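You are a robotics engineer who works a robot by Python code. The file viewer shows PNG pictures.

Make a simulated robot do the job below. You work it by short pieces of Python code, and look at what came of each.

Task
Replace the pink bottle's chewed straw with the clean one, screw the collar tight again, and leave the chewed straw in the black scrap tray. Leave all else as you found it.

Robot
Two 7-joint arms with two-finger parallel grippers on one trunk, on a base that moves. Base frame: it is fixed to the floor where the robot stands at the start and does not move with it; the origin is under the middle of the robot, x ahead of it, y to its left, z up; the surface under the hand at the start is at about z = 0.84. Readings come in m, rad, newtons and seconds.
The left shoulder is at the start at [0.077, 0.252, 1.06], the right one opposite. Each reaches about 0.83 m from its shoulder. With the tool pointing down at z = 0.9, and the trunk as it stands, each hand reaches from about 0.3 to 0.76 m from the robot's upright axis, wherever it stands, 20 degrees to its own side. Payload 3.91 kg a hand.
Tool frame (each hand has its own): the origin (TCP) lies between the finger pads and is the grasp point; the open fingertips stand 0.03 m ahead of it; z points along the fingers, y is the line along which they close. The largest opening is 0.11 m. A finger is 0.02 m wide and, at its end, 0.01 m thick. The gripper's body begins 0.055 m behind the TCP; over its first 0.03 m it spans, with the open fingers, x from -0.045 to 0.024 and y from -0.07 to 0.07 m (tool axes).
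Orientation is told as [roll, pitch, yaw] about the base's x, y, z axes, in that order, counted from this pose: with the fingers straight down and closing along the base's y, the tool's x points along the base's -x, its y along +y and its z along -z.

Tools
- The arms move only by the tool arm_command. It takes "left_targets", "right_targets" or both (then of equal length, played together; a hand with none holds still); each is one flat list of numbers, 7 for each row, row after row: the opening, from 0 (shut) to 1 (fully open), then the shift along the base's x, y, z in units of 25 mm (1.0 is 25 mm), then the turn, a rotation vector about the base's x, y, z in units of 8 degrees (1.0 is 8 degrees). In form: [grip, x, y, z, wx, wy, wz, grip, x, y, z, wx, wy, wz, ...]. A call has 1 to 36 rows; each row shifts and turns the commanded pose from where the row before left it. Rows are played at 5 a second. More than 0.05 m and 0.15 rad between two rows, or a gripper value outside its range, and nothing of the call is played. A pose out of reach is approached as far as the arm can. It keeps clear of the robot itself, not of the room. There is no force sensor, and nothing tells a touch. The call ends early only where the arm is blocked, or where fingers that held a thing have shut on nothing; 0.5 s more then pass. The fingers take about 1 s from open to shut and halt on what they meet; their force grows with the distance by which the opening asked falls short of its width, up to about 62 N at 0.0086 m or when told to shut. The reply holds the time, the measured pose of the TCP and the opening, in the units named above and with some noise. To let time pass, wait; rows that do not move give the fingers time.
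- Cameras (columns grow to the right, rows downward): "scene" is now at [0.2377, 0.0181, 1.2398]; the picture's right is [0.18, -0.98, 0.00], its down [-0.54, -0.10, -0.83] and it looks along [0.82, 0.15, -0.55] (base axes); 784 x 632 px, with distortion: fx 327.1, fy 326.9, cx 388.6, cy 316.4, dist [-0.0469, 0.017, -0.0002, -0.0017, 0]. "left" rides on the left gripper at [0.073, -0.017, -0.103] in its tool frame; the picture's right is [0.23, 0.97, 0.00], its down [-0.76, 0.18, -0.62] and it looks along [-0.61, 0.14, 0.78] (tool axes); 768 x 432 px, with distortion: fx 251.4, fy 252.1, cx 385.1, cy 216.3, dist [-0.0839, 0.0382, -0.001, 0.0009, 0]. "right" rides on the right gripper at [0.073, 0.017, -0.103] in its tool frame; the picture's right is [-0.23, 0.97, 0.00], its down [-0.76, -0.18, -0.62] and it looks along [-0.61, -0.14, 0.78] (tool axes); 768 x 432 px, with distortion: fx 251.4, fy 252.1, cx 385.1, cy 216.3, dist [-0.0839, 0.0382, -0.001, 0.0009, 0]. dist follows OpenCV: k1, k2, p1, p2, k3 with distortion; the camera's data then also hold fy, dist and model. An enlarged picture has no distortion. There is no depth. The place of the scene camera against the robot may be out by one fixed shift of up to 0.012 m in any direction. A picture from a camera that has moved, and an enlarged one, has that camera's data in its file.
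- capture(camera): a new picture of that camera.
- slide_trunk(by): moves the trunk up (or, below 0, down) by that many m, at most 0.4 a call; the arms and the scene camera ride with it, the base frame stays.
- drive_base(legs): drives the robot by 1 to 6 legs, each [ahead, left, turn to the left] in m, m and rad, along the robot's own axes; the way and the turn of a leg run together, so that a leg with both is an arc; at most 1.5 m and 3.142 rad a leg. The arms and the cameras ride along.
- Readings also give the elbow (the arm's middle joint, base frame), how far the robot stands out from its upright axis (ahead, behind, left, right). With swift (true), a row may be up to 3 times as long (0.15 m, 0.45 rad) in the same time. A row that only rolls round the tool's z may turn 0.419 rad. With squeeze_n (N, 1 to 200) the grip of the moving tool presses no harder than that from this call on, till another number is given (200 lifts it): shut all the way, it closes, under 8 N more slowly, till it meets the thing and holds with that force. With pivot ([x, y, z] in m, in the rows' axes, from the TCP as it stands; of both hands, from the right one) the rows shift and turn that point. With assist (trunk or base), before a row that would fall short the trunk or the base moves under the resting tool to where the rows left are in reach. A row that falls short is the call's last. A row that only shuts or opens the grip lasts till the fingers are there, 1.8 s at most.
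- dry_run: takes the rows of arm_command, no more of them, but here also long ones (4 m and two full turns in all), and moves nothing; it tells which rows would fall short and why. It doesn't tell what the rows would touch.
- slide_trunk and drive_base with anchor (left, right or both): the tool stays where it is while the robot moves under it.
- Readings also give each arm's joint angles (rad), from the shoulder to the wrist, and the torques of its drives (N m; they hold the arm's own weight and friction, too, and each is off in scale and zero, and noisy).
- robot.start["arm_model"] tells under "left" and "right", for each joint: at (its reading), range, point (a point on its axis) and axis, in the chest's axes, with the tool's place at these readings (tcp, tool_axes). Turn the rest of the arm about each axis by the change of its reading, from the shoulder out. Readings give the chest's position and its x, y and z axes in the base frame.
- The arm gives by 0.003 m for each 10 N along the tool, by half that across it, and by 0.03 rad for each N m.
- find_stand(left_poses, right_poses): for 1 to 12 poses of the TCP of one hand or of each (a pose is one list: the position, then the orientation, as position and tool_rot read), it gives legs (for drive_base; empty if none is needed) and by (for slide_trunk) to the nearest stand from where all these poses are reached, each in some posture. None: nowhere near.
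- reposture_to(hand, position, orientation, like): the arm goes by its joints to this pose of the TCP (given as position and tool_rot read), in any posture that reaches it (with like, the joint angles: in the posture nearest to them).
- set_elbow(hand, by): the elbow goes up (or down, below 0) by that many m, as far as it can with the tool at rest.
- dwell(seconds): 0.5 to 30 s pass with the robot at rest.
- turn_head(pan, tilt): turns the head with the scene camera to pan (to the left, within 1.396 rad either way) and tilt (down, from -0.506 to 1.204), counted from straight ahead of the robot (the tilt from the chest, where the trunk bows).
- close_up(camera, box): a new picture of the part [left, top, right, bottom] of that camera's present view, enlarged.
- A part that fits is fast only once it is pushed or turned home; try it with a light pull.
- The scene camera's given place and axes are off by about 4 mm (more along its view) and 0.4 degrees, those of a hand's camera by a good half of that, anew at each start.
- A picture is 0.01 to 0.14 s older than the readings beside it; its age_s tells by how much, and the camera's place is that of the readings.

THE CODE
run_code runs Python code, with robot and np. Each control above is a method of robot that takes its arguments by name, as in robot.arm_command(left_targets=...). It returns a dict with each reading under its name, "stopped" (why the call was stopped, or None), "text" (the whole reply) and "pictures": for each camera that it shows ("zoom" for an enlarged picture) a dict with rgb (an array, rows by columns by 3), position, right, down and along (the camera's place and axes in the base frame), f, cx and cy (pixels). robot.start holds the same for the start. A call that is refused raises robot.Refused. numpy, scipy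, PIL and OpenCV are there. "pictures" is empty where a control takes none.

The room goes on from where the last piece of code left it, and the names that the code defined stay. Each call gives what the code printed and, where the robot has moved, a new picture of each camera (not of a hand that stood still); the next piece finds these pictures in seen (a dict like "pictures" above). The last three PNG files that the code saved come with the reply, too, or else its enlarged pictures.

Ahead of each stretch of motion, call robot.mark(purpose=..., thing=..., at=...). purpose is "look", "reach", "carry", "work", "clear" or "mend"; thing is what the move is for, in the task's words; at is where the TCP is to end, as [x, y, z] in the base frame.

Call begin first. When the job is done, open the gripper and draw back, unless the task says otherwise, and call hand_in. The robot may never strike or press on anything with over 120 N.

Request:
begin()

```text
The code runs in /workdir/runs/start0.
t: 0.0
left_position: [0.345, 0.1232, 1.1733]
left_tool_rot: [-0.001, 0.0, 0.001]
left_gripper_width: 0.1101
left_joint angles: [2.716, 0.55, -1.239, 1.888, 2.292, -1.948, 1.571]
left_joint torques: [12.6, -0.03, 5.5, -4.22, 0.04, 0.06, 0.09]
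left_elbow: [0.3215, 0.4028, 1.2308]
right_position: [0.3835, -0.197, 1.138]
right_tool_rot: [0.0, 0.001, -0.001]
right_gripper_width: 0.1101
right_joint angles: [2.587, 0.752, -1.232, 1.941, -0.979, 2.011, -1.759]
right_joint torques: [13.11, -2.07, 5.44, -3.03, 0.04, 0.07, 0.0]
right_elbow: [0.3069, -0.4609, 1.1824]
trunk travel left (down, up): [-0.322, 0.192]
robot x, y, heading: [0.0003, -0.0049, -0.003]
stands out: [0.43, 0.312, 0.472, 0.531]
chest position: [0.0605, 0.0007, 1.0712]
chest axes: [[0.8442, 0.0, -0.536], [0.0, 1.0, 0.0], [0.536, 0.0, 0.8442]]
head pan, tilt: [0.182, 0.585]
at 0 s; pictures: scene, right, left
```

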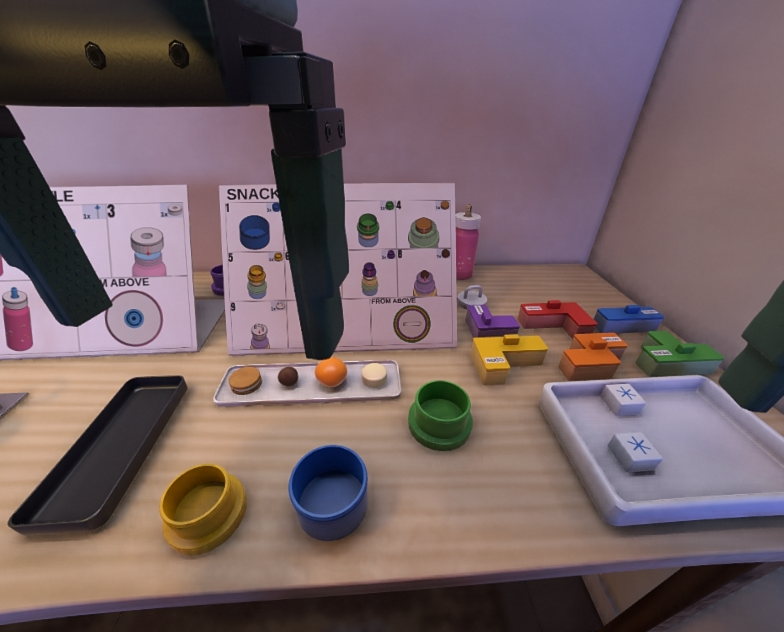

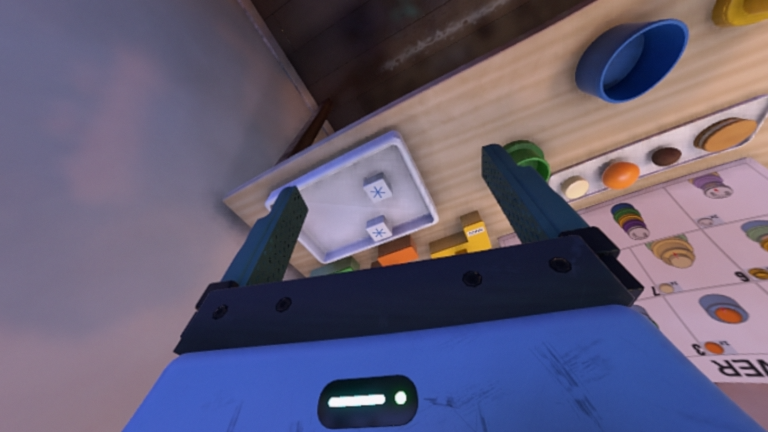

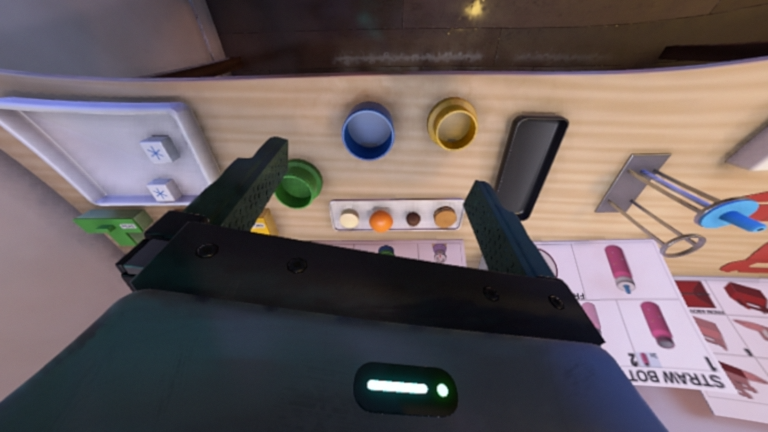

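```python
from PIL import Image
print(robot.start.keys())
print(robot.start['arm_model'])
for k,v in robot.start['pictures'].items():
    print(k,{a:b for a,b in v.items() if a!='rgb'})
r=robot.close_up(camera='scene',box=[420,180,540,320])
r=robot.close_up(camera='left',box=[560,120,768,300])
r=robot.close_up(camera='left',box=[520,230,768,410])
```

```text
dict_keys(['stopped', 'text', 't', 'left_position', 'left_tool_rot', 'left_gripper_width', 'left_joint angles', 'left_joint torques', 'left_elbow', 'right_position', 'right_tool_rot', 'right_gripper_width', 'right_joint angles', 'right_joint torques', 'right_elbow', 'trunk travel left (down, up)', 'robot x, y, heading', 'stands out', 'chest position', 'chest axes', 'head pan, tilt', 'pictures', 'arm_model'])
{'left': {'at': [2.7166, 0.5496, -1.23953, 1.88845, 2.29214, -1.94849, 1.57149], 'range': [[-1.15192, 2.96706], [-0.40143, 2.56563], [-2.56563, 2.56563], [0.03491, 2.51327], [-2.86234, 2.86234], [-2.00713, 2.00713], [-3.00197, 3.00197]], 'point': [[0.02, 0.182, 0.0], [0.02, 0.252, 0.0], [0.0551, 0.3041, 0.0776], [0.1342, 0.4016, 0.2761], [0.1239, 0.3176, 0.3344], [0.0826, 0.1235, 0.3996], [0.1121, 0.1235, 0.3532]], 'axis': [[0.0, -1.0, 0.0], [-0.911, 0.0, 0.4123], [-0.3516, -0.5223, -0.7769], [0.9315, -0.2774, -0.2351], [0.1979, 0.9292, -0.3122], [-0.8443, -0.0002, -0.5359], [-0.5359, 0.001, 0.8443]], 'slides': [False, False, False, False, False, False, False], 'tcp': [0.1844, 0.1233, 0.2392], 'tool_axes': [[-0.8443, -0.001, -0.5359], [-0.0003, 1.0, -0.0014], [0.5359, -0.001, -0.8443]]}, 'right': {'at': [2.58571, 0.75276, -1.23238, 1.94081, -0.97896, 2.00992, -1.75912], 'range': [[-1.15192, 2.96706], [-0.40143, 2.56563], [-2.56563, 2.56563], [0.03491, 2.51327], [-2.86234, 2.86234], [-2.00713, 2.00713], [-3.00197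, 3.00197]], 'point': [[0.02, -0.182, 0.0], [0.02, -0.252, 0.0], [0.0584, -0.3203, 0.0619], [0.1499, -0.4589, 0.228], [0.153, -0.3831, 0.2974], [0.1352, -0.1974, 0.3914], [0.1647, -0.1974, 0.3449]], 'axis': [[0.0, -1.0, 0.0], [0.8495, 0.0, -0.5277], [0.3851, -0.6836, 0.62], [-0.921, -0.2423, 0.305], [-0.0849, 0.8891, 0.4498], [-0.8293, 0.1872, -0.5266], [0.5361, 0.0001, -0.8442]], 'slides': [False, False, False, False, False, False, False], 'tcp': [0.2371, -0.1974, 0.231], 'tool_axes': [[-0.8442, 0.0001, -0.5361], [0.0, 1.0, 0.0001], [0.5361, 0.0001, -0.8442]]}}
scene {'position': array([0.2377, 0.0181, 1.2398]), 'right': array([ 0.1805, -0.9836,  0.    ]), 'down': array([-0.5434, -0.0997, -0.8335]), 'along': array([ 0.8198,  0.1505, -0.5525]), 'f': 327.1, 'cx': 388.6, 'cy': 316.4, 'fy': 326.9, 'dist': array([-0.0469,  0.017 , -0.0002, -0.0017,  0.    ]), 'model': 'radial', 'age_s': 0.102}
right {'position': array([ 0.3099, -0.1802,  1.2424]), 'right': array([ 2.289e-01,  9.734e-01, -9.000e-04]), 'down': array([ 0.7616, -0.1785,  0.623 ]), 'along': array([ 0.6063, -0.1432, -0.7822]), 'f': 251.4, 'cx': 385.1, 'cy': 216.3, 'fy': 252.1, 'dist': array([-0.0839,  0.0382, -0.001 ,  0.0009,  0.    ]), 'model': 'radial', 'age_s': 0.092}
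left {'position': array([0.2716, 0.1058, 1.2765]), 'right': array([-0.2267,  0.9739, -0.0012]), 'down': array([0.7613, 0.178 , 0.6235]), 'along': array([ 0.6075,  0.1404, -0.7818]), 'f': 251.4, 'cx': 385.1, 'cy': 216.3, 'fy': 252.1, 'dist': array([-0.0839,  0.0382, -0.001 ,  0.0009,  0.    ]), 'model': 'radial', 'age_s': 0.109}
at 0 s; pictures: 002_zoom.png, 003_zoom.png, 004_zoom.png
```

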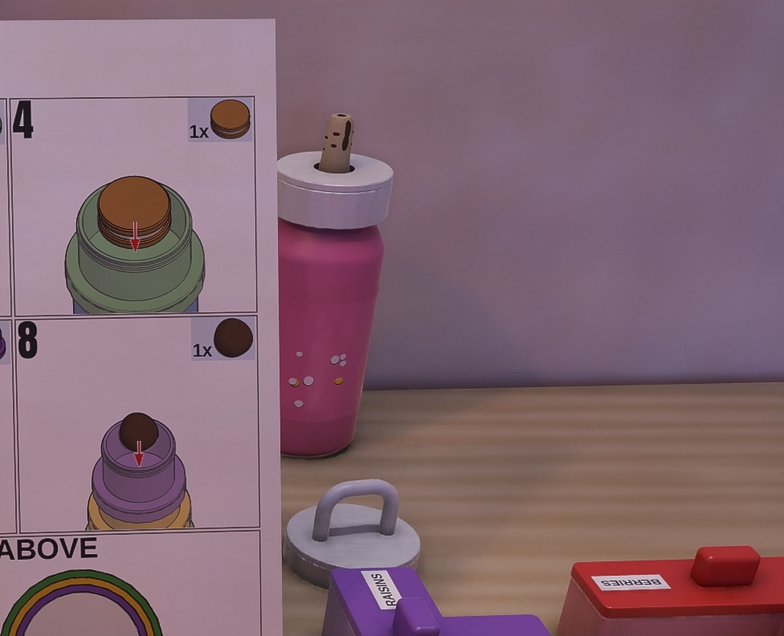

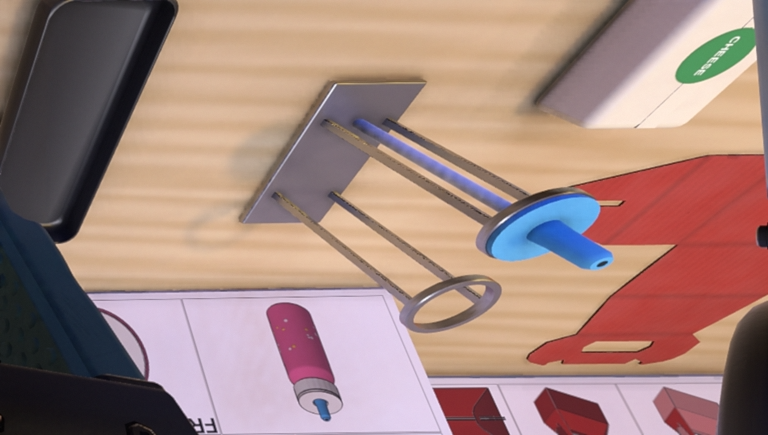

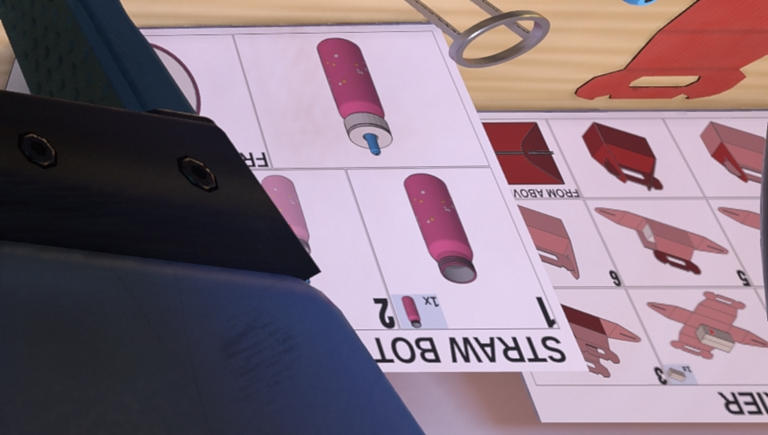

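```python
import cv2
from scipy.spatial.transform import Rotation as Rot
np.set_printoptions(precision=4,suppress=True,linewidth=160)
def ray(p,u,v):
    fy=p.get('fy',p['f'])
    K=np.array([[p['f'],0,p['cx']],[0,fy,p['cy']],[0,0,1]])
    d=p.get('dist',None)
    if d is None: x,y=(u-p['cx'])/p['f'],(v-p['cy'])/fy
    else:
        x,y=cv2.undistortPointsIter(np.array([[[u,v]]],float),K,np.array(d,float),None,None,(3,100,1e-9))[0,0]
    r=np.array(p['right'])*x+np.array(p['down'])*y+np.array(p['along'])
    return np.array(p['position']),r/np.linalg.norm(r)
def onz(p,u,v,z):
    o,r=ray(p,u,v); return o+r*(z-o[2])/r[2]
def proj(p,X):
    X=np.atleast_2d(X)-np.array(p['position'])
    c=np.c_[X@np.array(p['right']),X@np.array(p['down']),X@np.array(p['along'])]
    fy=p.get('fy',p['f'])
    K=np.array([[p['f'],0,p['cx']],[0,fy,p['cy']],[0,0,1]])
    d=p.get('dist',None)
    d=np.zeros(5) if d is None else np.array(d,float)
    return cv2.projectPoints(c,np.zeros(3),np.zeros(3),K,d)[0][:,0]
def tri(*obs):
    A=np.zeros((3,3));b=np.zeros(3);R=[]
    for p,u,v in obs:
        o,r=ray(p,u,v);M=np.eye(3)-np.outer(r,r);A+=M;b+=M@o;R.append((o,M))
    X=np.linalg.solve(A,b)
    return X,[round(float(np.linalg.norm(M@(X-o))),4) for o,M in R]
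S0=robot.start['pictures']
robot.mark(purpose='look',thing='clean straw and its instruction sheet',at=[0.345,0.123,1.173])
r=robot.turn_head(pan=0.95,tilt=0.5)
print(r['text'])
S1=r['pictures']
```

```text
t: 1.5
left_position: [0.345, 0.1232, 1.1733]
left_tool_rot: [-0.001, 0.0, 0.001]
left_gripper_width: 0.1101
left_joint angles: [2.716, 0.55, -1.239, 1.888, 2.292, -1.948, 1.571]
left_joint torques: [12.57, 0.03, 5.45, -4.24, 0.01, 0.04, 0.09]
left_elbow: [0.3215, 0.4028, 1.2308]
right_position: [0.3835, -0.197, 1.138]
right_tool_rot: [0.0, 0.001, -0.001]
right_gripper_width: 0.1101
right_joint angles: [2.587, 0.752, -1.232, 1.941, -0.979, 2.011, -1.759]
right_joint torques: [13.45, -2.16, 5.36, -2.95, 0.03, 0.08, 0.03]
right_elbow: [0.3069, -0.4609, 1.1824]
trunk travel left (down, up): [-0.322, 0.192]
robot x, y, heading: [0.0003, -0.0049, -0.003]
stands out: [0.43, 0.312, 0.472, 0.531]
chest position: [0.0605, 0.0007, 1.0712]
chest axes: [[0.8442, 0.0, -0.536], [0.0, 1.0, 0.0], [0.536, 0.0, 0.8442]]
head pan, tilt: [0.949, 0.497]
at 2 s; pictures: scene
```

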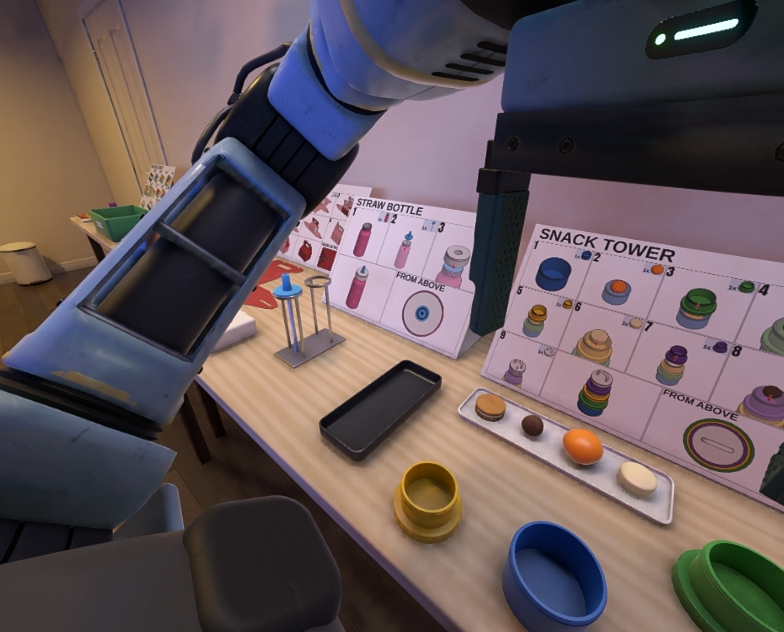

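```python
S1={'scene':robot.capture(camera='scene')['pictures']['scene']}
Z1=robot.close_up(camera='scene',box=[325,185,495,365])['pictures']['zoom']
Z2=robot.close_up(camera='scene',box=[250,260,380,375])['pictures']['zoom']
Z3=robot.close_up(camera='scene',box=[310,345,460,470])['pictures']['zoom']
for z in (S1['scene'],Z1,Z2,Z3): print({a:b for a,b in z.items() if a!='rgb'},z['rgb'].shape)
```

```text
{'position': array([0.1992, 0.0835, 1.2487]), 'right': array([ 0.8136, -0.5814,  0.    ]), 'down': array([-0.2774, -0.3882, -0.8788]), 'along': array([ 0.511 ,  0.715 , -0.4772]), 'f': 327.1, 'cx': 388.6, 'cy': 316.4, 'fy': 326.9, 'dist': array([-0.0469,  0.017 , -0.0002, -0.0017,  0.    ]), 'model': 'radial', 'age_s': 0.084} (632, 784, 3)
{'position': array([0.1992, 0.0835, 1.2487]), 'right': array([ 0.8136, -0.5814,  0.    ]), 'down': array([-0.2774, -0.3882, -0.8788]), 'along': array([ 0.511 ,  0.715 , -0.4772]), 'f': 1142.8, 'cx': 315.2, 'cy': 465.0, 'age_s': 0.084} (636, 784, 3)
{'position': array([0.1992, 0.0835, 1.2487]), 'right': array([ 0.8136, -0.5814,  0.    ]), 'down': array([-0.2774, -0.3882, -0.8788]), 'along': array([ 0.511 ,  0.715 , -0.4772]), 'f': 1794.7, 'cx': 798.6, 'cy': 311.7, 'age_s': 0.084} (636, 784, 3)
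{'position': array([0.1992, 0.0835, 1.2487]), 'right': array([ 0.8136, -0.5814,  0.    ]), 'down': array([-0.2774, -0.3882, -0.8788]), 'along': array([ 0.511 ,  0.715 , -0.4772]), 'f': 1638.2, 'cx': 409.1, 'cy': -143.7, 'age_s': 0.084} (636, 784, 3)
at 2 s; pictures: 008_zoom.png, 009_zoom.png, 010_zoom.png
```

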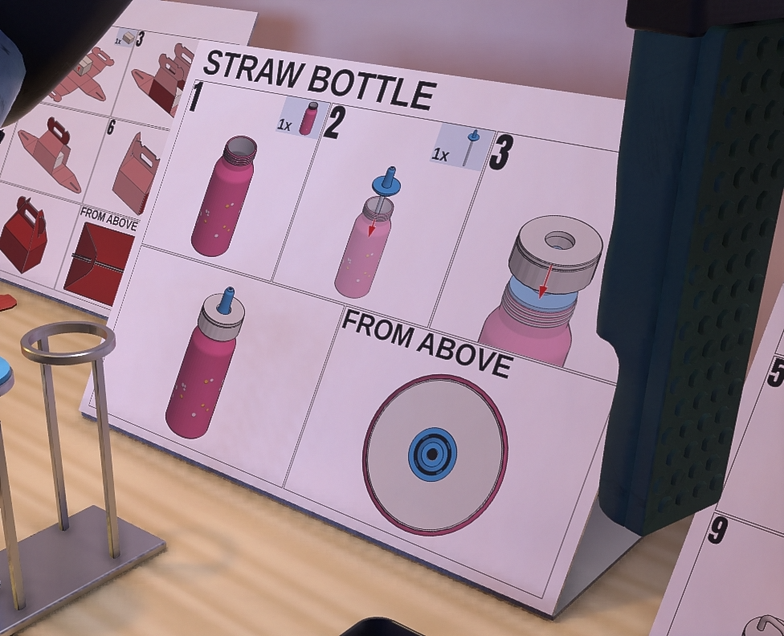

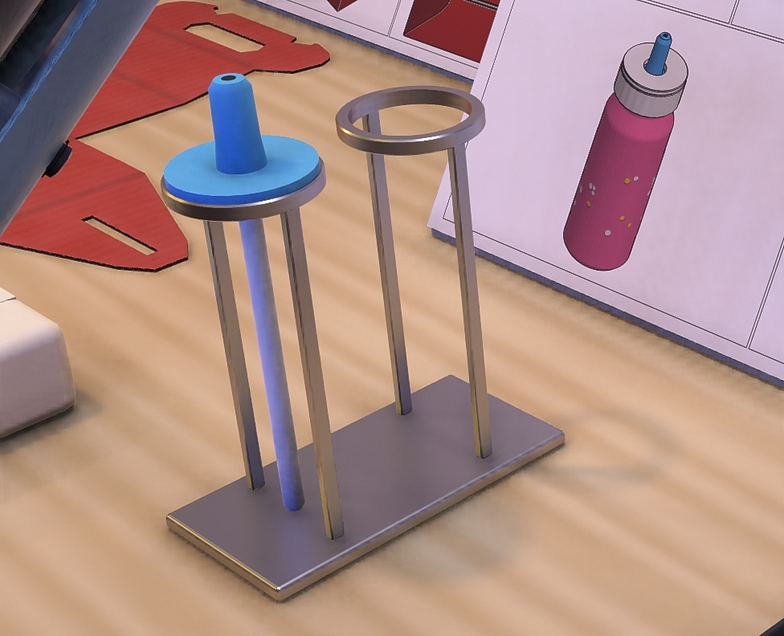

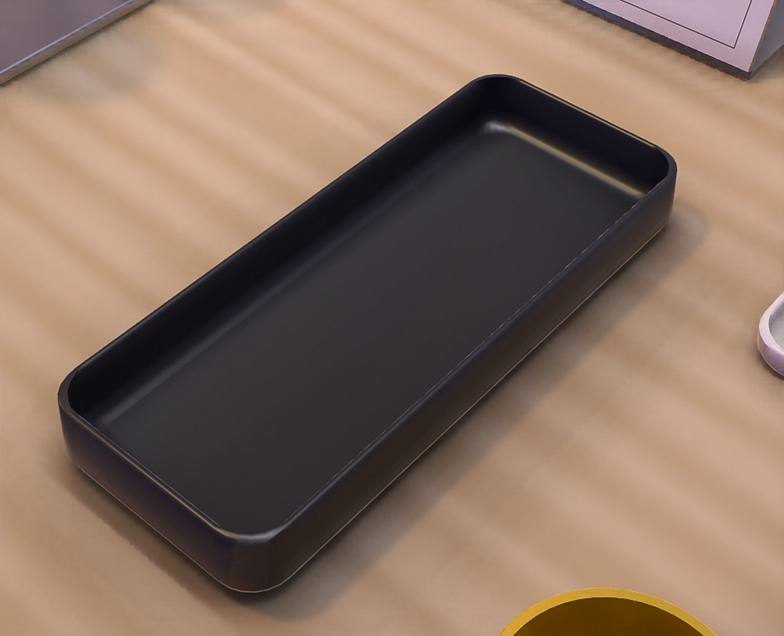

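```python
L1=robot.close_up(camera='left',box=[560,120,768,300])['pictures']['zoom']
print({a:b for a,b in L1.items() if a!='rgb'})
print('spout tip',tri((Z2,229,77),(L1,602,264)))
print('ring2 centre',tri((Z2,411,112),(L1,452,305)))
print('disc centre',tri((Z2,242,163),(L1,545,229)))
print('plate corners')
print(tri((Z2,167,516),(L1,425,82)))
print(tri((Z2,281,589),(L1,335,83)))
print(tri((Z2,564,432),(L1,242,221)))
for uv in [(167,528),(281,601),(564,441)]: print(onz(Z2,*uv,0.84))
print('tray')
for uv in [(62,392),(245,540),(675,160),(497,76)]: print(onz(Z3,*uv,0.86))
s=S0['scene']
print('bottle base',onz(s,463,278,0.84))
print('back edge',onz(s,500,264,0.84),onz(s,588,264,0.84))
print('front edge',onz(s,10,612,0.84),onz(s,400,577,0.84),onz(s,780,552,0.84))
print('sheet base',onz(s,228,355,0.84),onz(s,458,348,0.84))
```

```text
{'position': array([0.2717, 0.1058, 1.2765]), 'right': array([-0.2267,  0.9739, -0.0012]), 'down': array([0.7613, 0.1779, 0.6235]), 'along': array([ 0.6075,  0.1405, -0.7818]), 'f': 585.0, 'cx': -267.1, 'cy': 231.7, 'age_s': 0.091}
spout tip (array([0.3721, 0.6384, 1.032 ]), [0.0059, 0.0059])
ring2 centre (array([0.434 , 0.6395, 1.005 ]), [0.0057, 0.0057])
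disc centre (array([0.3701, 0.6327, 1.0041]), [0.0058, 0.0058])
plate corners
(array([0.3336, 0.6734, 0.8538]), [0.0061, 0.0061])
(array([0.3496, 0.5998, 0.8586]), [0.0053, 0.0053])
(array([0.4736, 0.6181, 0.8689]), [0.0053, 0.0053])
[0.3332 0.6953 0.84  ]
[0.3522 0.6251 0.84  ]
[0.4901 0.6605 0.84  ]
tray
[0.3252 0.4451 0.86  ]
[0.3437 0.365  0.86  ]
[0.5585 0.4167 0.86  ]
[0.5372 0.4962 0.86  ]
bottle base [ 1.0519 -0.0368  0.84  ]
back edge [ 1.1652 -0.1456  0.84  ] [ 1.2176 -0.409   0.84  ]
front edge [0.2705 0.3856 0.84  ] [0.3616 0.0287 0.84  ] [ 0.456  -0.3706  0.84  ]
sheet base [0.6459 0.4018 0.84  ] [ 0.7462 -0.0252  0.84  ]
at 2 s; pictures: 011_zoom.png
```

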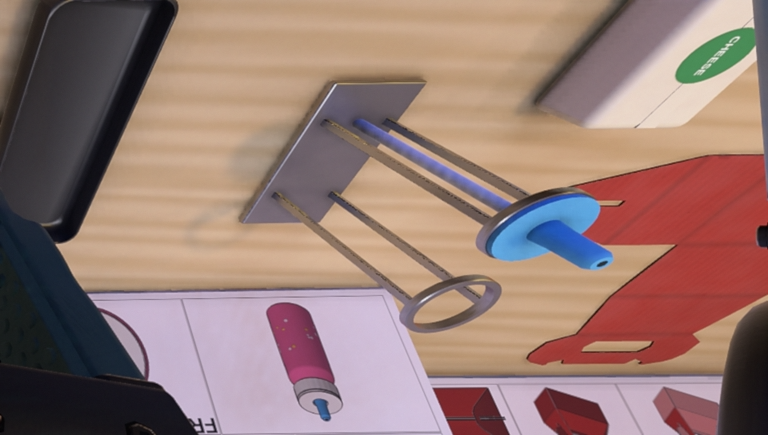

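```python
robot.mark(purpose='look',thing='room for the base before the pink bottle',at=[0.3835,-0.197,1.138])
r=robot.turn_head(pan=-0.5,tilt=1.1)
S2={'scene':robot.capture(camera='scene')['pictures']['scene']}
print({a:b for a,b in S2['scene'].items() if a!='rgb'})
for pitch in (-1.57,-1.2):
  for yaw in (0.24,0.5):
    r=robot.find_stand(right_poses=[[1.08,-0.04,0.95,0,pitch,yaw]])
    print(pitch,yaw,r['text'])
```

```text
{'position': array([0.2255, 0.0383, 1.2267]), 'right': array([ 0.4067, -0.9136,  0.    ]), 'down': array([-0.6021, -0.268 , -0.7521]), 'along': array([ 0.6871,  0.3059, -0.659 ]), 'f': 327.1, 'cx': 388.6, 'cy': 316.4, 'fy': 326.9, 'dist': array([-0.0469,  0.017 , -0.0002, -0.0017,  0.    ]), 'model': 'radial', 'age_s': 0.105}
-1.57 0.24 legs: [[0.3, -0.075, 0.0], [0.0, 0.0, 0.262]]
by: 0.0
-1.57 0.5 legs: [[0.3, -0.075, 0.0], [0.0, 0.0, 0.262]]
by: 0.0
-1.2 0.24 legs: [[0.225, 0.0, 0.0], [0.0, 0.0, 0.524]]
by: 0.0
-1.2 0.5 legs: [[0.3, -0.075, 0.0], [0.0, 0.0, 0.262]]
by: 0.0
at 3 s; pictures: scene
```

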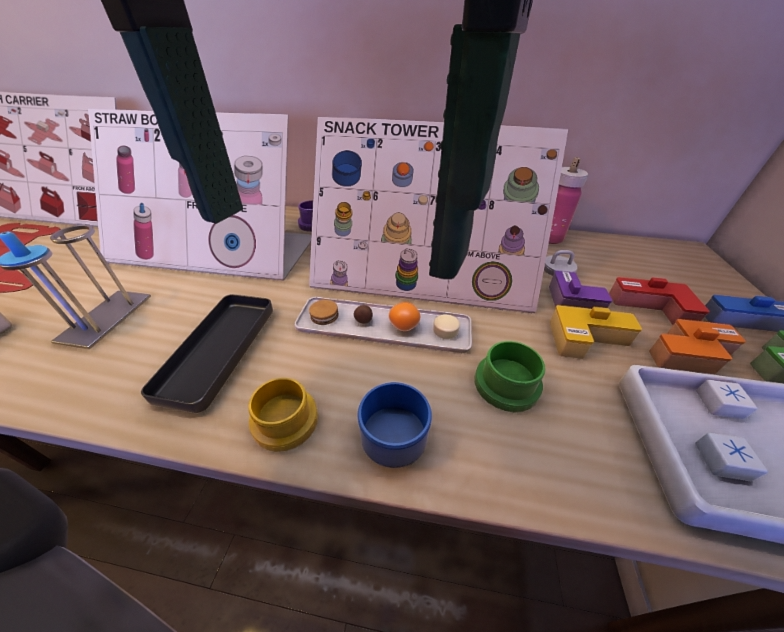

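```python
r=robot.capture(camera='left')
print(r['text'])
print([m for m in dir(robot) if not m.startswith('_')])
r=robot.dry_run(right_targets=[1,0,0,0,0,0,0]); print(r['text'])
```

```text
taken
['Refused', 'start']
every row is in reach
at 3 s; pictures: scene
```

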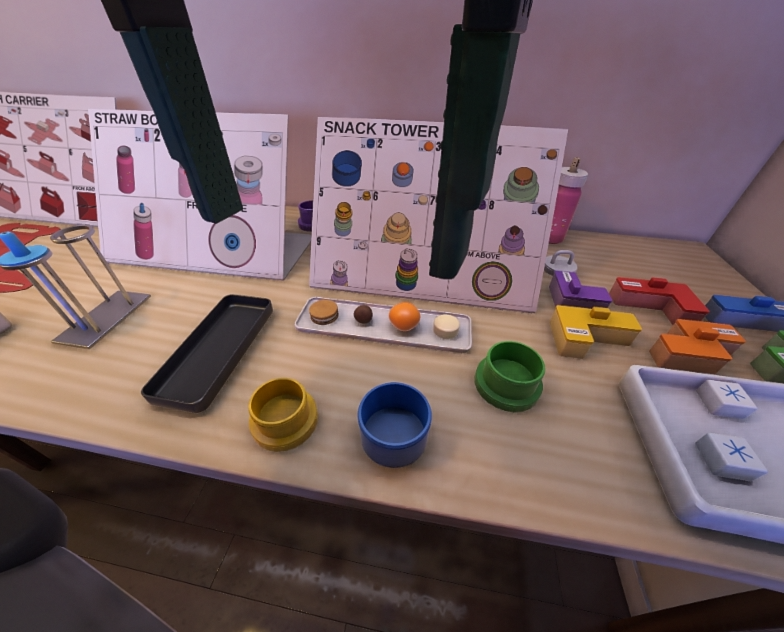

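```python
def cu(cam,box): return robot.close_up(camera=cam,box=[int(b) for b in box])['pictures']['zoom']
A_s=cu('scene',[660,360,784,490]); A_l=cu('left',[100,120,230,215]); A_r=cu('right',[320,160,440,250])
```

```text
at 3 s; pictures: 022_zoom.png, 023_zoom.png, 024_zoom.png
```

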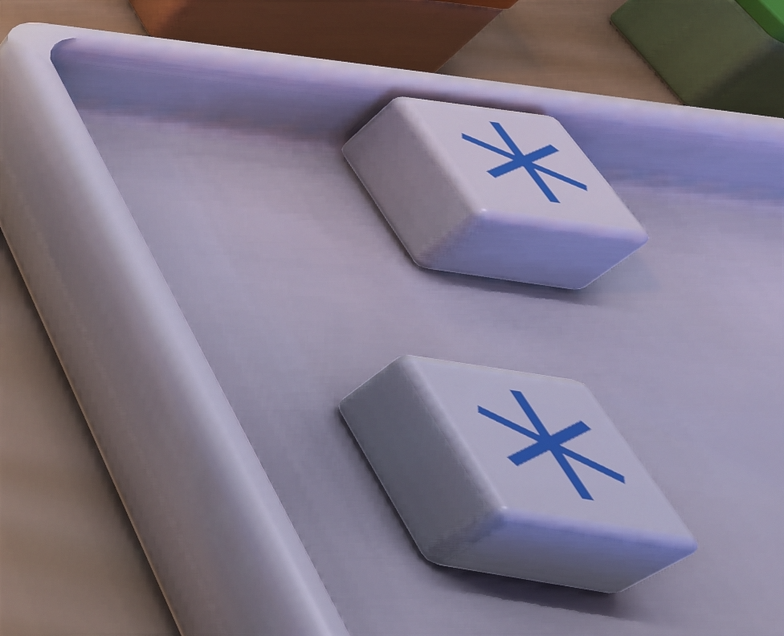

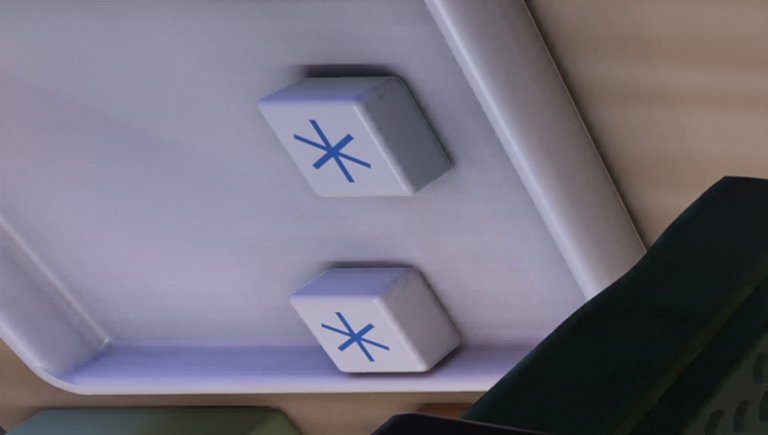

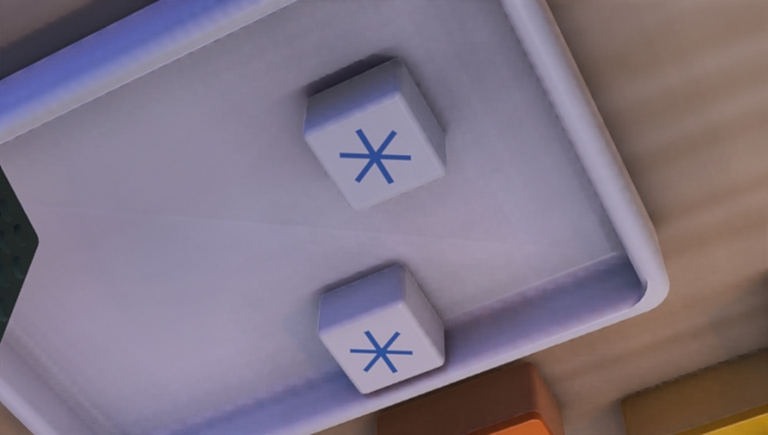

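```python
B_s=cu('scene',[290,260,480,380]); B_l=cu('left',[325,180,470,255]); B_r=cu('right',[550,90,768,215])
```

```text
at 3 s; pictures: 025_zoom.png, 026_zoom.png, 027_zoom.png
```

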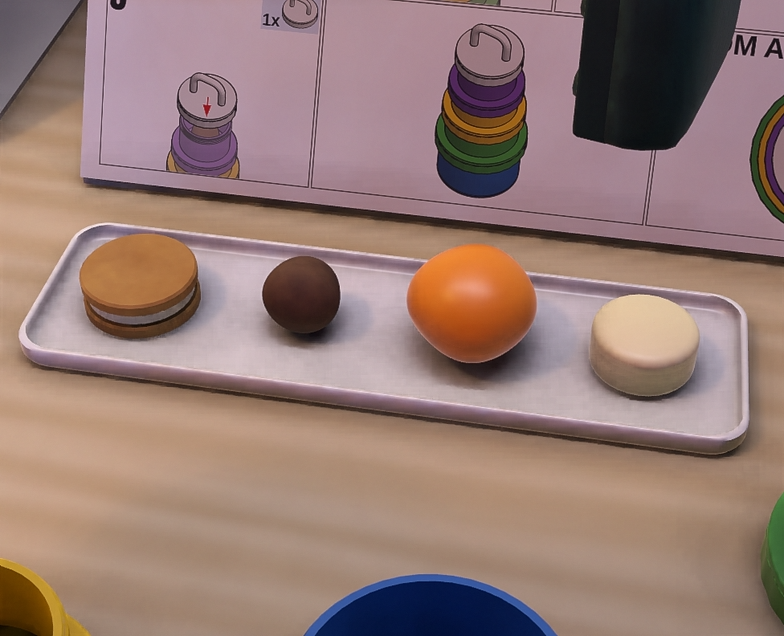

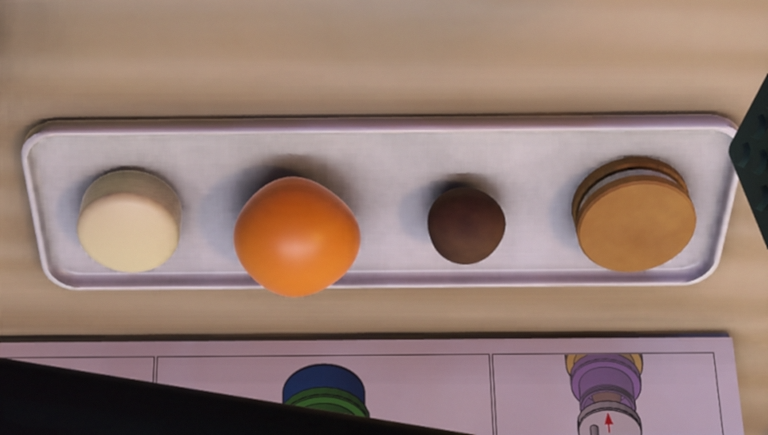

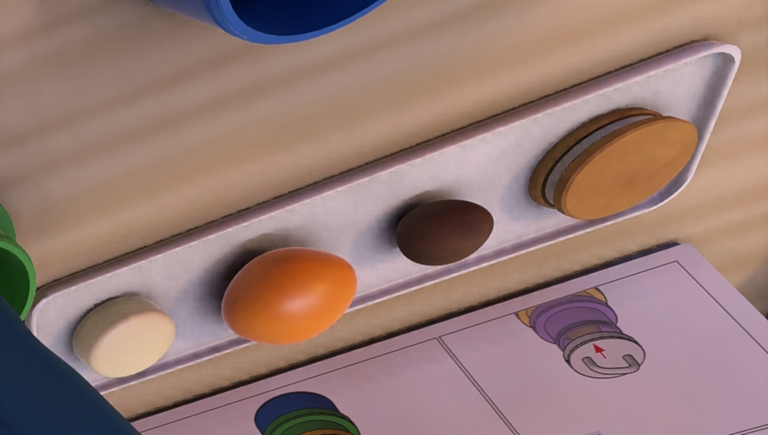

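```python
C_s=cu('scene',[510,140,630,280]); D_s=cu('scene',[0,215,160,355]); E_s=cu('scene',[170,150,500,300])
```

```text
at 3 s; pictures: 028_zoom.png, 029_zoom.png, 030_zoom.png
```

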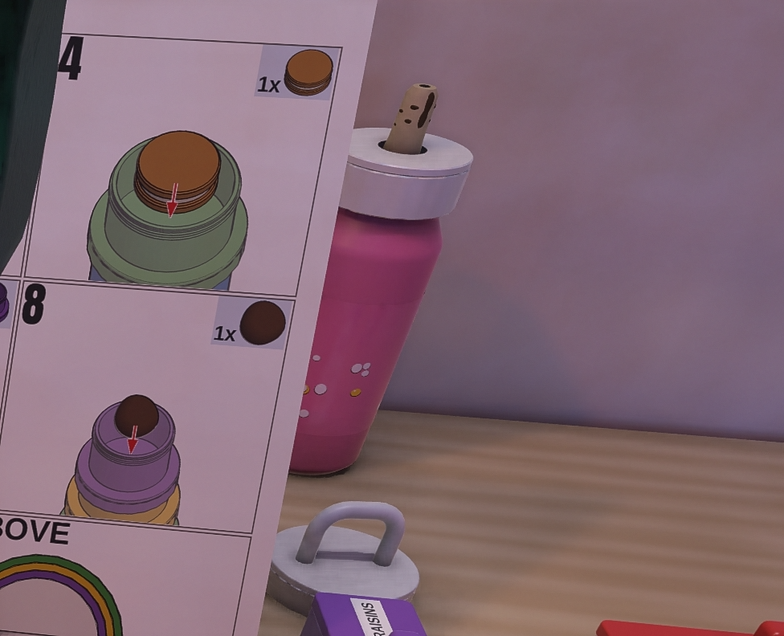

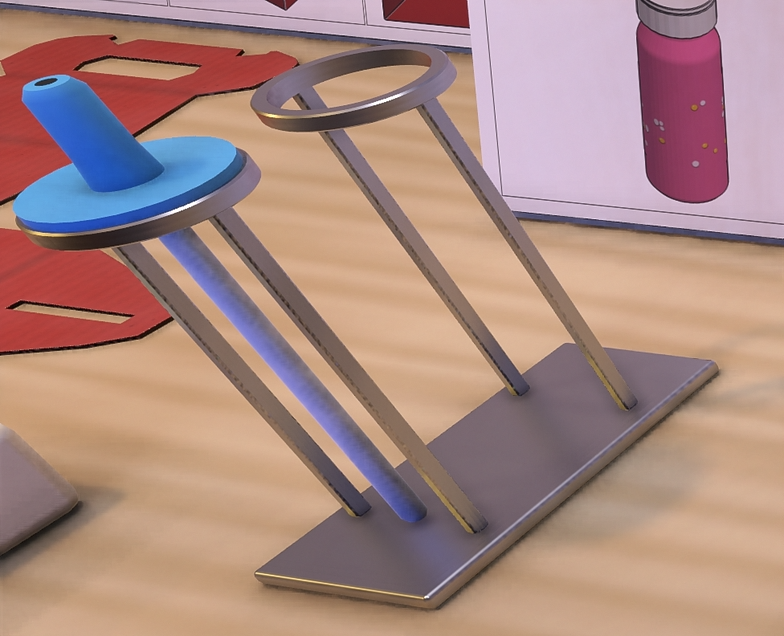

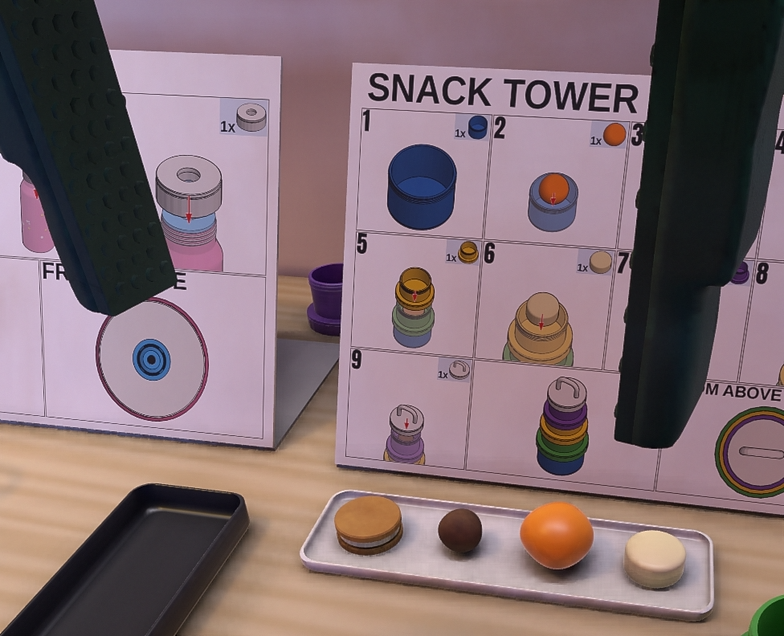

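```python
from scipy.optimize import least_squares
s0=S0['scene'];s1=S1['scene'];s2=S2['scene']
OBS={
'ice_near':[('s',A_s,549,443),('l',A_l,333,151.5),('r',A_r,375.5,156.5)],
'ice_far':[('s',A_s,523,161),('l',A_l,356,337),('r',A_r,381.5,351.5)],
'choc':[('s',B_s,301.5,294.5),('l',B_l,466.5,225),('r',B_r,445,232.5)],
'orange':[('s',B_s,472,302.5),('l',B_l,297,236.5),('r',B_r,289,295.5)],
'cookie':[('s',B_s,138,269.5),('l',B_l,637,226),('r',B_r,631,168)],
'sheetc':[('s',B_s,100,164),('l',B_l,714,351.5),('r',B_r,678,261)],
'sheetd':[('s',B_s,310,187),('l',B_l,491.5,353.5),('r',B_r,438,337.5)],
'spout':[('s',Z2,229,77),('l',L1,602,264),('s',D_s,47,81)],
'ring2':[('s',Z2,411,114),('l',L1,452,305),('s',D_s,349,80)],
'p1':[('s',Z2,167,516),('l',L1,425,82),('s',D_s,255,573)],
'p2':[('s',Z2,281,589),('l',L1,335,83),('s',D_s,429,598)],
'p3':[('s',Z2,564,432),('l',L1,242,221),('s',D_s,715,361)],
}
def corr(p,kind,x):
    # x: [fixed shift(3), s dt(3), s dr(3), l dt, l dr, r dt, r dr]
    i={'s':3,'l':9,'r':15}[kind]
    M=np.c_[p['right'],p['down'],p['along']]
    q=dict(p)
    pos=np.array(p['position'])+M@x[i:i+3]
    if kind=='s': pos=pos+Rot.from_euler('z',p.get('heading',0.)).apply(x[:3])
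    M2=M@Rot.from_rotvec(x[i+3:i+6]).as_matrix()
    q['position']=pos;q['right'],q['down'],q['along']=M2.T
    return q
sig=np.r_[[.007]*3,.0025,.0025,.004,[.005]*3,[.0015]*3,[.003]*3,[.0015]*3,[.003]*3]
def bundle(OBS):
    names=list(OBS)
    X0=np.array([tri(*[(p,u,v) for k,p,u,v in OBS[n]])[0] for n in names])
    def res(z):
        x=z[:21];X=z[21:].reshape(-1,3);o=[x/sig]
        for n,P in zip(names,X):
            for k,p,u,v in OBS[n]:
                q=corr(p,k,x);o.append((proj(q,P)[0]-[u,v])/max(1.0,p['f']*0.001))
        return np.concatenate(o)
    sol=least_squares(res,np.r_[np.zeros(21),X0.ravel()],x_scale=0.01)
    return sol,dict(zip(names,sol.x[21:].reshape(-1,3)))
sol,P=bundle(OBS);CAL=sol.x[:21]
print(sol.cost,CAL.reshape(-1,3));print(P)
print(np.sqrt(np.diag(np.linalg.inv(sol.jac.T@sol.jac))).reshape(-1,3))
```

```text
6.353031411066511 [[ 0.0035 -0.0006 -0.0077]
 [ 0.0011  0.0007  0.0033]
 [-0.0014  0.003  -0.0053]
 [-0.0001  0.0004 -0.    ]
 [-0.0011 -0.0006 -0.0009]
 [-0.0001 -0.0003 -0.0003]
 [ 0.0005  0.0005  0.0005]]
{'ice_near': array([ 0.5341, -0.2454,  0.8829]), 'ice_far': array([ 0.6252, -0.2659,  0.8828]), 'choc': array([0.5887, 0.2409, 0.8617]), 'orange': array([0.605 , 0.1739, 0.8682]), 'cookie': array([0.5716, 0.3071, 0.8638]), 'sheetc': array([0.6404, 0.3735, 0.8528]), 'sheetd': array([0.6645, 0.2766, 0.8527]), 'spout': array([0.3793, 0.6526, 1.02  ]), 'ring2': array([0.4451, 0.6605, 0.9888]), 'p1': array([0.3379, 0.6756, 0.8457]), 'p2': array([0.3554, 0.6069, 0.8463]), 'p3': array([0.4873, 0.6376, 0.8479])}
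[[0.0024 0.0023 0.003 ]
 [0.0019 0.0021 0.0024]
 [0.0027 0.0022 0.0017]
 [0.0015 0.0013 0.0014]
 [0.0022 0.0022 0.0018]
 [0.0015 0.0013 0.0014]
 [0.0026 0.0027 0.0019]
 [0.0031 0.0025 0.0043]
 [0.0042 0.0028 0.0045]
 [0.0036 0.0029 0.0043]
 [0.0035 0.0024 0.004 ]
 [0.0036 0.0037 0.0045]
 [0.0047 0.0047 0.005 ]
 [0.0045 0.0034 0.0046]
 [0.0025 0.0106 0.0042]
 [0.0034 0.0106 0.0046]
 [0.0023 0.0113 0.0071]
 [0.0023 0.0097 0.0068]
 [0.0042 0.0104 0.0068]]
at 3 s; pictures: none, as the robot has not moved
```

```python
cs=lambda p:corr(p,'s',CAL); cl=lambda p:corr(p,'l',CAL); cr=lambda p:corr(p,'r',CAL)
ZT=0.84
e1,e2=onz(cs(s2),10,426,ZT),onz(cs(s2),780,574,ZT)
print(e1,e2)
d=e1-e2;TH=np.arctan2(-d[0],d[1]);print('theta',TH,np.degrees(TH), 'sheet',np.degrees(np.arctan2(-(P['sheetc']-P['sheetd'])[0],(P['sheetc']-P['sheetd'])[1])))
U=np.array([np.cos(TH),np.sin(TH),0]);V=np.array([-np.sin(TH),np.cos(TH),0]);Zv=np.array([0,0,1.])
T=lambda X:np.array([X@U,X@V,X[2]]); W=lambda u,v,z:u*U+v*V+z*Zv
print('edge',T(e1),T(e2))
print('edge right cam',T(onz(cr(S0['right']),222,200,ZT)),T(onz(cr(S0['right']),585,8,ZT)))
c=cs(C_s)
# bottle: front base point
f=onz(c,312,474,ZT);print('bottle front',f,T(f))
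def vert(p,u,v,xy):
    o,r=ray(p,u,v);t=((np.array(xy[:2])-o[:2])@r[:2])/(r[:2]@r[:2]);X=o+t*r
    return X, np.cross(r[:2]/np.linalg.norm(r[:2]),X[:2]-xy[:2])
o,rr=ray(c,425,86)
dist=np.linalg.norm((f-o)[:2])+0.033
B=o[:2]+rr[:2]/np.linalg.norm(rr[:2])*dist;print('B',B,T(np.r_[B,0]))
for n,uv in dict(tip=(425,86),hole=(403,148),collarR=(473,158),collarRb=(455,207),bodyR=(441,250),bodyRb=(358,455)).items(): print(n,vert(c,*uv,B))
print('sheet BR',T(onz(cs(s2),538,312,ZT)),'BL',T(onz(cs(s2),309,287,ZT)))
vr=T(onz(cs(s2),538,312,ZT))[1]
def onv(p,u,v,vv):
    o,r=ray(p,u,v);return o+r*(vv-o@V)/(r@V)
print('sheet TR',T(onv(cs(s2),568,129,vr)))
vl=T(onz(cs(s2),309,287,ZT))[1];print('sheet TL',T(onv(cs(s2),318,117,vl)))
a=T(onz(cs(s2),283,278,ZT));b=T(onz(cs(s2),102,264,ZT));print('straw sheet',a,b,T(onv(cs(s2),288,115,a[1])),T(onv(cs(s2),89,110,b[1])))
for n,(uv,z) in dict(lid=((562,263),.855),purple=((575,288),.87),yellow=((598,317),.87),red=((657,286),.87),green=((514,362),.89),blue=((394,408),.89),yel=((277,399),.89),traycorner=((628,368),.865),traycorner2=((682,515),.865)).items():
    print(n,T(onz(cs(s2),*uv,z)))
print('back right',T(onz(cs(s2),707,243,ZT)))
for uv in [(50,390),(245,552),(690,160),(497,68)]: print('black',T(onz(cs(Z3),*uv,0.86)))
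for k in P: print(k,T(P[k]))
print('leg',T(onz(cr(S0['right']),328,102,0)), 'skirting',T(onz(cr(S0['right']),250,0,0)),T(onz(cr(S0['right']),318,108,0)))
```

```text
[0.2295 0.5628 0.84  ] [ 0.4413 -0.274   0.84  ]
theta 0.24794871957417244 14.206415167272864 sheet 13.946641423540347
edge [0.3606 0.4892 0.84  ] [ 0.3606 -0.3739  0.84  ]
edge right cam [ 0.3523 -0.6697  0.84  ] [ 0.3587 -0.0197  0.84  ]
bottle front [ 1.0278 -0.0426  0.84  ] [ 0.9859 -0.2936  0.84  ]
B [ 1.062  -0.0314] [ 1.0218 -0.2911  0.    ]
tip (array([ 1.062 , -0.0314,  1.0244]), array(0.))
hole (array([ 1.062 , -0.0318,  0.9965]), array(-0.0003))
collarR (array([ 1.0583, -0.0624,  0.9969]), array(-0.0312))
collarRb (array([ 1.0581, -0.063 ,  0.9742]), array(-0.0318))
bodyR (array([ 1.0579, -0.0644,  0.9536]), array(-0.0332))
bodyRb (array([ 1.058 , -0.0642,  0.8416]), array(-0.033))
sheet BR [ 0.7154 -0.2116  0.84  ] BL [0.7135 0.2176 0.84  ]
sheet TR [ 0.8782 -0.2116  1.1026]
sheet TL [0.8708 0.2176 1.1035]
straw sheet [0.7335 0.28   0.84  ] [0.7151 0.6926 0.84  ] [0.8834 0.28   1.1029] [0.8667 0.6926 1.1041]
lid [ 0.8719 -0.2827  0.855 ]
purple [ 0.7599 -0.2762  0.87  ]
yellow [ 0.6818 -0.2938  0.87  ]
red [ 0.796  -0.4341  0.87  ]
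green [ 0.5393 -0.1371  0.89  ]
blue [0.4435 0.0078 0.89  ]
yel [0.4311 0.1452 0.89  ]
traycorner [ 0.5789 -0.3071  0.865 ]
traycorner2 [ 0.3864 -0.2906  0.865 ]
back right [ 1.0687 -0.6815  0.84  ]
black [0.4238 0.3432 0.86  ]
black [0.4214 0.2575 0.86  ]
black [0.6432 0.254  0.86  ]
black [0.6423 0.3411 0.86  ]
ice_near [ 0.4576 -0.369   0.8829]
ice_far [ 0.5408 -0.4112  0.8828]
choc [0.6298 0.089  0.8617]
orange [0.6292 0.0201 0.8682]
cookie [0.6295 0.1575 0.8638]
sheetc [0.7125 0.2049 0.8528]
sheetd [0.712  0.105  0.8527]
spout [0.5278 0.5396 1.02  ]
ring2 [0.5936 0.531  0.9888]
p1 [0.4934 0.572  0.8457]
p2 [0.4934 0.5011 0.8463]
p3 [0.6288 0.4985 0.8479]
leg [ 0.4006 -0.6292  0.    ] skirting [-0.0507 -0.6803  0.    ] [ 0.4005 -0.6873  0.    ]
at 3 s; pictures: none, as the robot has not moved
```

```python
AM=robot.start['arm_model']
R0=np.diag([-1.,1,-1])
def rot2R(rpy): return Rot.from_euler('xyz',rpy).as_matrix()@R0
def R2rot(R): return Rot.from_matrix(R@R0).as_euler('xyz')
def rv(a):
    a=np.asarray(a,float);t=np.linalg.norm(a)
    if t<1e-12: return np.eye(3)
    k=a/t;K=np.array([[0,-k[2],k[1]],[k[2],0,-k[0]],[-k[1],k[0],0]]);return np.eye(3)+np.sin(t)*K+(1-np.cos(t))*K@K
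Rz=lambda a:rv([0,0,a])
CH0=(np.array(robot.start['chest position']),np.array(robot.start['chest axes']).T)
def chest(x,y,h,dz=0): return (Rz(h)@CH0[0]+[x,y,dz],Rz(h)@CH0[1])
AMn={h:{k:np.array(v,float) for k,v in AM[h].items()} for h in AM}
def fk(h,q,ch):
    m=AMn[h];R=ch[1].copy();t=ch[0].copy();pts=[];axs=[]
    for i in range(7):
        p=m['point'][i];a=m['axis'][i]/np.linalg.norm(m['axis'][i])
        pts.append(R@p+t);axs.append(R@a)
        Q=rv(a*(q[i]-m['at'][i]));t=t+R@(p-Q@p);R=R@Q
    return R@m['tcp']+t,R@m['tool_axes'].T,np.array(pts),np.array(axs)
def jac(h,q,ch):
    p,R,pts,axs=fk(h,q,ch);return np.r_[np.cross(axs,p-pts).T,axs.T],p,R
def ik(h,p,R,q0,ch,it=40,null=0.0):
    q=np.array(q0,float);lo,hi=AMn[h]['range'].T
    for k in range(it):
        J,p1,R1=jac(h,q,ch);e=np.r_[p-p1,Rot.from_matrix(R@R1.T).as_rotvec()]
        w=np.array([1,1,1,.3,.3,.3]);J=J*w[:,None];e=e*w
        if np.linalg.norm(e)<2e-4 and (null==0 or k>it//2): break
        for rep in range(2):
            Jp=J.T@np.linalg.inv(J@J.T+1e-4*np.eye(6));dq=Jp@e
            bad=((q<=lo+1e-6)&(dq<0))|((q>=hi-1e-6)&(dq>0))
            if not bad.any(): break
            J[:,bad]=0
        if null and k<=it//2:
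            s=(2*q-lo-hi)/(hi-lo);dq+=(np.eye(7)-Jp@J)@(-null*s**5)
        dq*=min(1,0.4/np.abs(dq).max());q=np.clip(q+dq,lo,hi)
    return q,np.linalg.norm(e)
for h in ('left','right'):
    p,R,pts,axs=fk(h,robot.start[h+'_joint angles'],CH0);print(p,R2rot(R));print(pts)
    print(np.linalg.norm(pts[3]-pts[1]),np.linalg.norm(pts[5]-pts[3]),np.linalg.norm(p-pts[5]))
def side(yaw,pitch,up=True):
    # fingers along yaw (table frame), pitched down; camera up or down
    z=Rz(TH+yaw)@np.array([np.cos(pitch),0,-np.sin(pitch)]);x=Rz(TH+yaw)@np.array([np.sin(pitch),0,np.cos(pitch)])
    if not up: x=-x
    return np.c_[x,np.cross(z,x),z]
def stand(u,v,hd,dz=0):
    w=W(u,v,0);return chest(w[0],w[1],TH+hd,dz)
rng=np.random.default_rng(0)
def allik(h,p,R,ch,n=25):
    lo,hi=AMn[h]['range'].T;out=[]
    for i in range(n):
        q,e=ik(h,p,R,rng.uniform(lo,hi),ch,it=60,null=0.3)
        if e<1e-3 and not any(np.abs(q-o).max()<0.4 for o in out): out.append(q)
    return out
D=np.radians
for st in [(0.2,-0.08,D(0)),(0.14,-0.05,D(20)),(0.09,0,D(40))]:
    ch=stand(*st);print(st)
    for q in allik('right',W(1.02,-0.291,0.92),side(D(12),D(12)),ch):
        print('  ',q.round(2),T(fk('right',q,ch)[2][3]))
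```

```text
[0.3445 0.124  1.1744] [-0.0024  0.0005  0.001 ]
[[0.0774 0.1827 1.0605]
 [0.0774 0.2527 1.0605]
 [0.1486 0.3048 1.1071]
 [0.3218 0.4024 1.2322]
 [0.3444 0.3185 1.287 ]
 [0.3446 0.1245 1.3643]
 [0.3446 0.1244 1.3094]]
0.33414113897793324 0.30863226386084724 0.1899745884860694
[ 0.3842 -0.1966  1.1396] [-0.0012 -0.0015  0.0007]
[[ 0.0774 -0.1813  1.0605]
 [ 0.0774 -0.2513  1.0605]
 [ 0.143  -0.3195  1.0923]
 [ 0.3092 -0.458   1.1837]
 [ 0.3489 -0.3822  1.2407]
 [ 0.3839 -0.1964  1.3296]
 [ 0.384  -0.1965  1.2745]]
0.3341609317135265 0.30870225823190206 0.19002808647295416
(0.2, -0.08, np.float64(0.0))
   [ 1.93  0.55 -1.52  1.15  0.11 -0.4  -1.75] [ 0.5712 -0.479   1.0011]
   [ 1.43 -0.16  0.26  1.15 -2.86  0.71 -0.57] [ 0.5467 -0.2855  0.8681]
   [ 1.44  0.18 -0.31  1.15 -2.77  0.59  0.01] [ 0.5474 -0.3827  0.8705]
   [ 2.41 -0.33  2.56  1.15  2.86  0.71 -2.3 ] [ 0.5925 -0.2399  1.1236]
   [ 1.46 -0.25  0.43  1.15  0.24 -0.74  2.42] [ 0.5485 -0.2602  0.8786]
   [ 2.38 -0.36  2.48  1.15 -0.26 -0.73  0.91] [ 0.5911 -0.2301  1.1156]
(0.14, -0.05, np.float64(0.3490658503988659))
   [ 2.34  0.02  2.26  1.26  2.84  0.91 -2.12] [ 0.6179 -0.1747  1.1106]
   [ 1.25  0.63 -0.08  1.26 -2.57  0.59  0.01] [ 0.5467 -0.377   0.8698]
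   [-0.68  2.22  0.65  1.26 -0.45 -0.41 -0.59] [ 0.5844 -0.427   1.1059]
   [ 1.39  0.15  0.63  1.26  0.39 -0.85  2.41] [ 0.5629 -0.2342  0.8575]
   [ 1.61 -0.04  1.04  1.26  0.22 -0.95  2.04] [ 0.5801 -0.1694  0.9046]
   [-0.72  2.19  0.73  1.26  2.72  0.39  2.47] [ 0.5821 -0.4327  1.0978]
   [ 2.27  1.02 -2.12  1.26  2.86  0.35  2.15] [ 0.5751 -0.4472  1.0703]
   [ 1.84  1.07 -1.43  1.26  0.09 -0.33 -1.7 ] [ 0.5624 -0.4587  1.0104]
   [-0.52  2.57 -0.01  1.26  2.58  0.61 -3.  ] [ 0.6062 -0.3408  1.1629]
(0.09, 0, np.float64(0.6981317007977318))
   [ 1.83  0.46  1.6   1.16  0.07 -1.14  1.65] [ 0.6305 -0.1016  0.9724]
   [-0.3   1.58  0.52  1.16  2.21  0.12  2.67] [ 0.5475 -0.3785  1.0515]
   [ 1.59  1.57 -1.36  1.16  2.23  0.12  2.63] [ 0.5471 -0.3788  1.0499]
   [ 0.51  1.56 -0.27  1.16  2.28  0.11  2.56] [ 0.5463 -0.3794  1.0465]
   [ 0.85  0.88  0.62  1.16 -2.18  0.63 -0.44] [ 0.5429 -0.2967  0.8758]
   [ 0.51  1.23  0.27  1.16 -2.01  0.26  0.05] [ 0.5323 -0.3705  0.9567]
   [ 0.34  1.47  0.05  1.16  0.06 -0.06 -1.64] [ 0.5406 -0.3824  1.0225]
   [-0.31  2.18 -0.52  1.16  2.25  0.71 -2.6 ] [ 0.6093 -0.2599  1.1546]
   [-0.25  1.58  0.47  1.16 -0.94 -0.12 -0.46] [ 0.5476 -0.3784  1.0517]
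   [ 1.65  1.57 -1.43  1.16 -0.92 -0.12 -0.5 ] [ 0.5471 -0.3788  1.0499]
   [ 1.26  0.59  1.03  1.16  0.6  -0.96  2.25] [ 0.5811 -0.1849  0.8686]
   [ 2.36  0.6   2.14  1.16  2.7   1.04 -2.06] [ 0.6424 -0.1379  1.1016]
   [ 0.02  1.81 -0.18  1.16 -1.12 -0.35  0.1 ] [ 0.5682 -0.3505  1.1078]
at 3 s; pictures: none, as the robot has not moved
```

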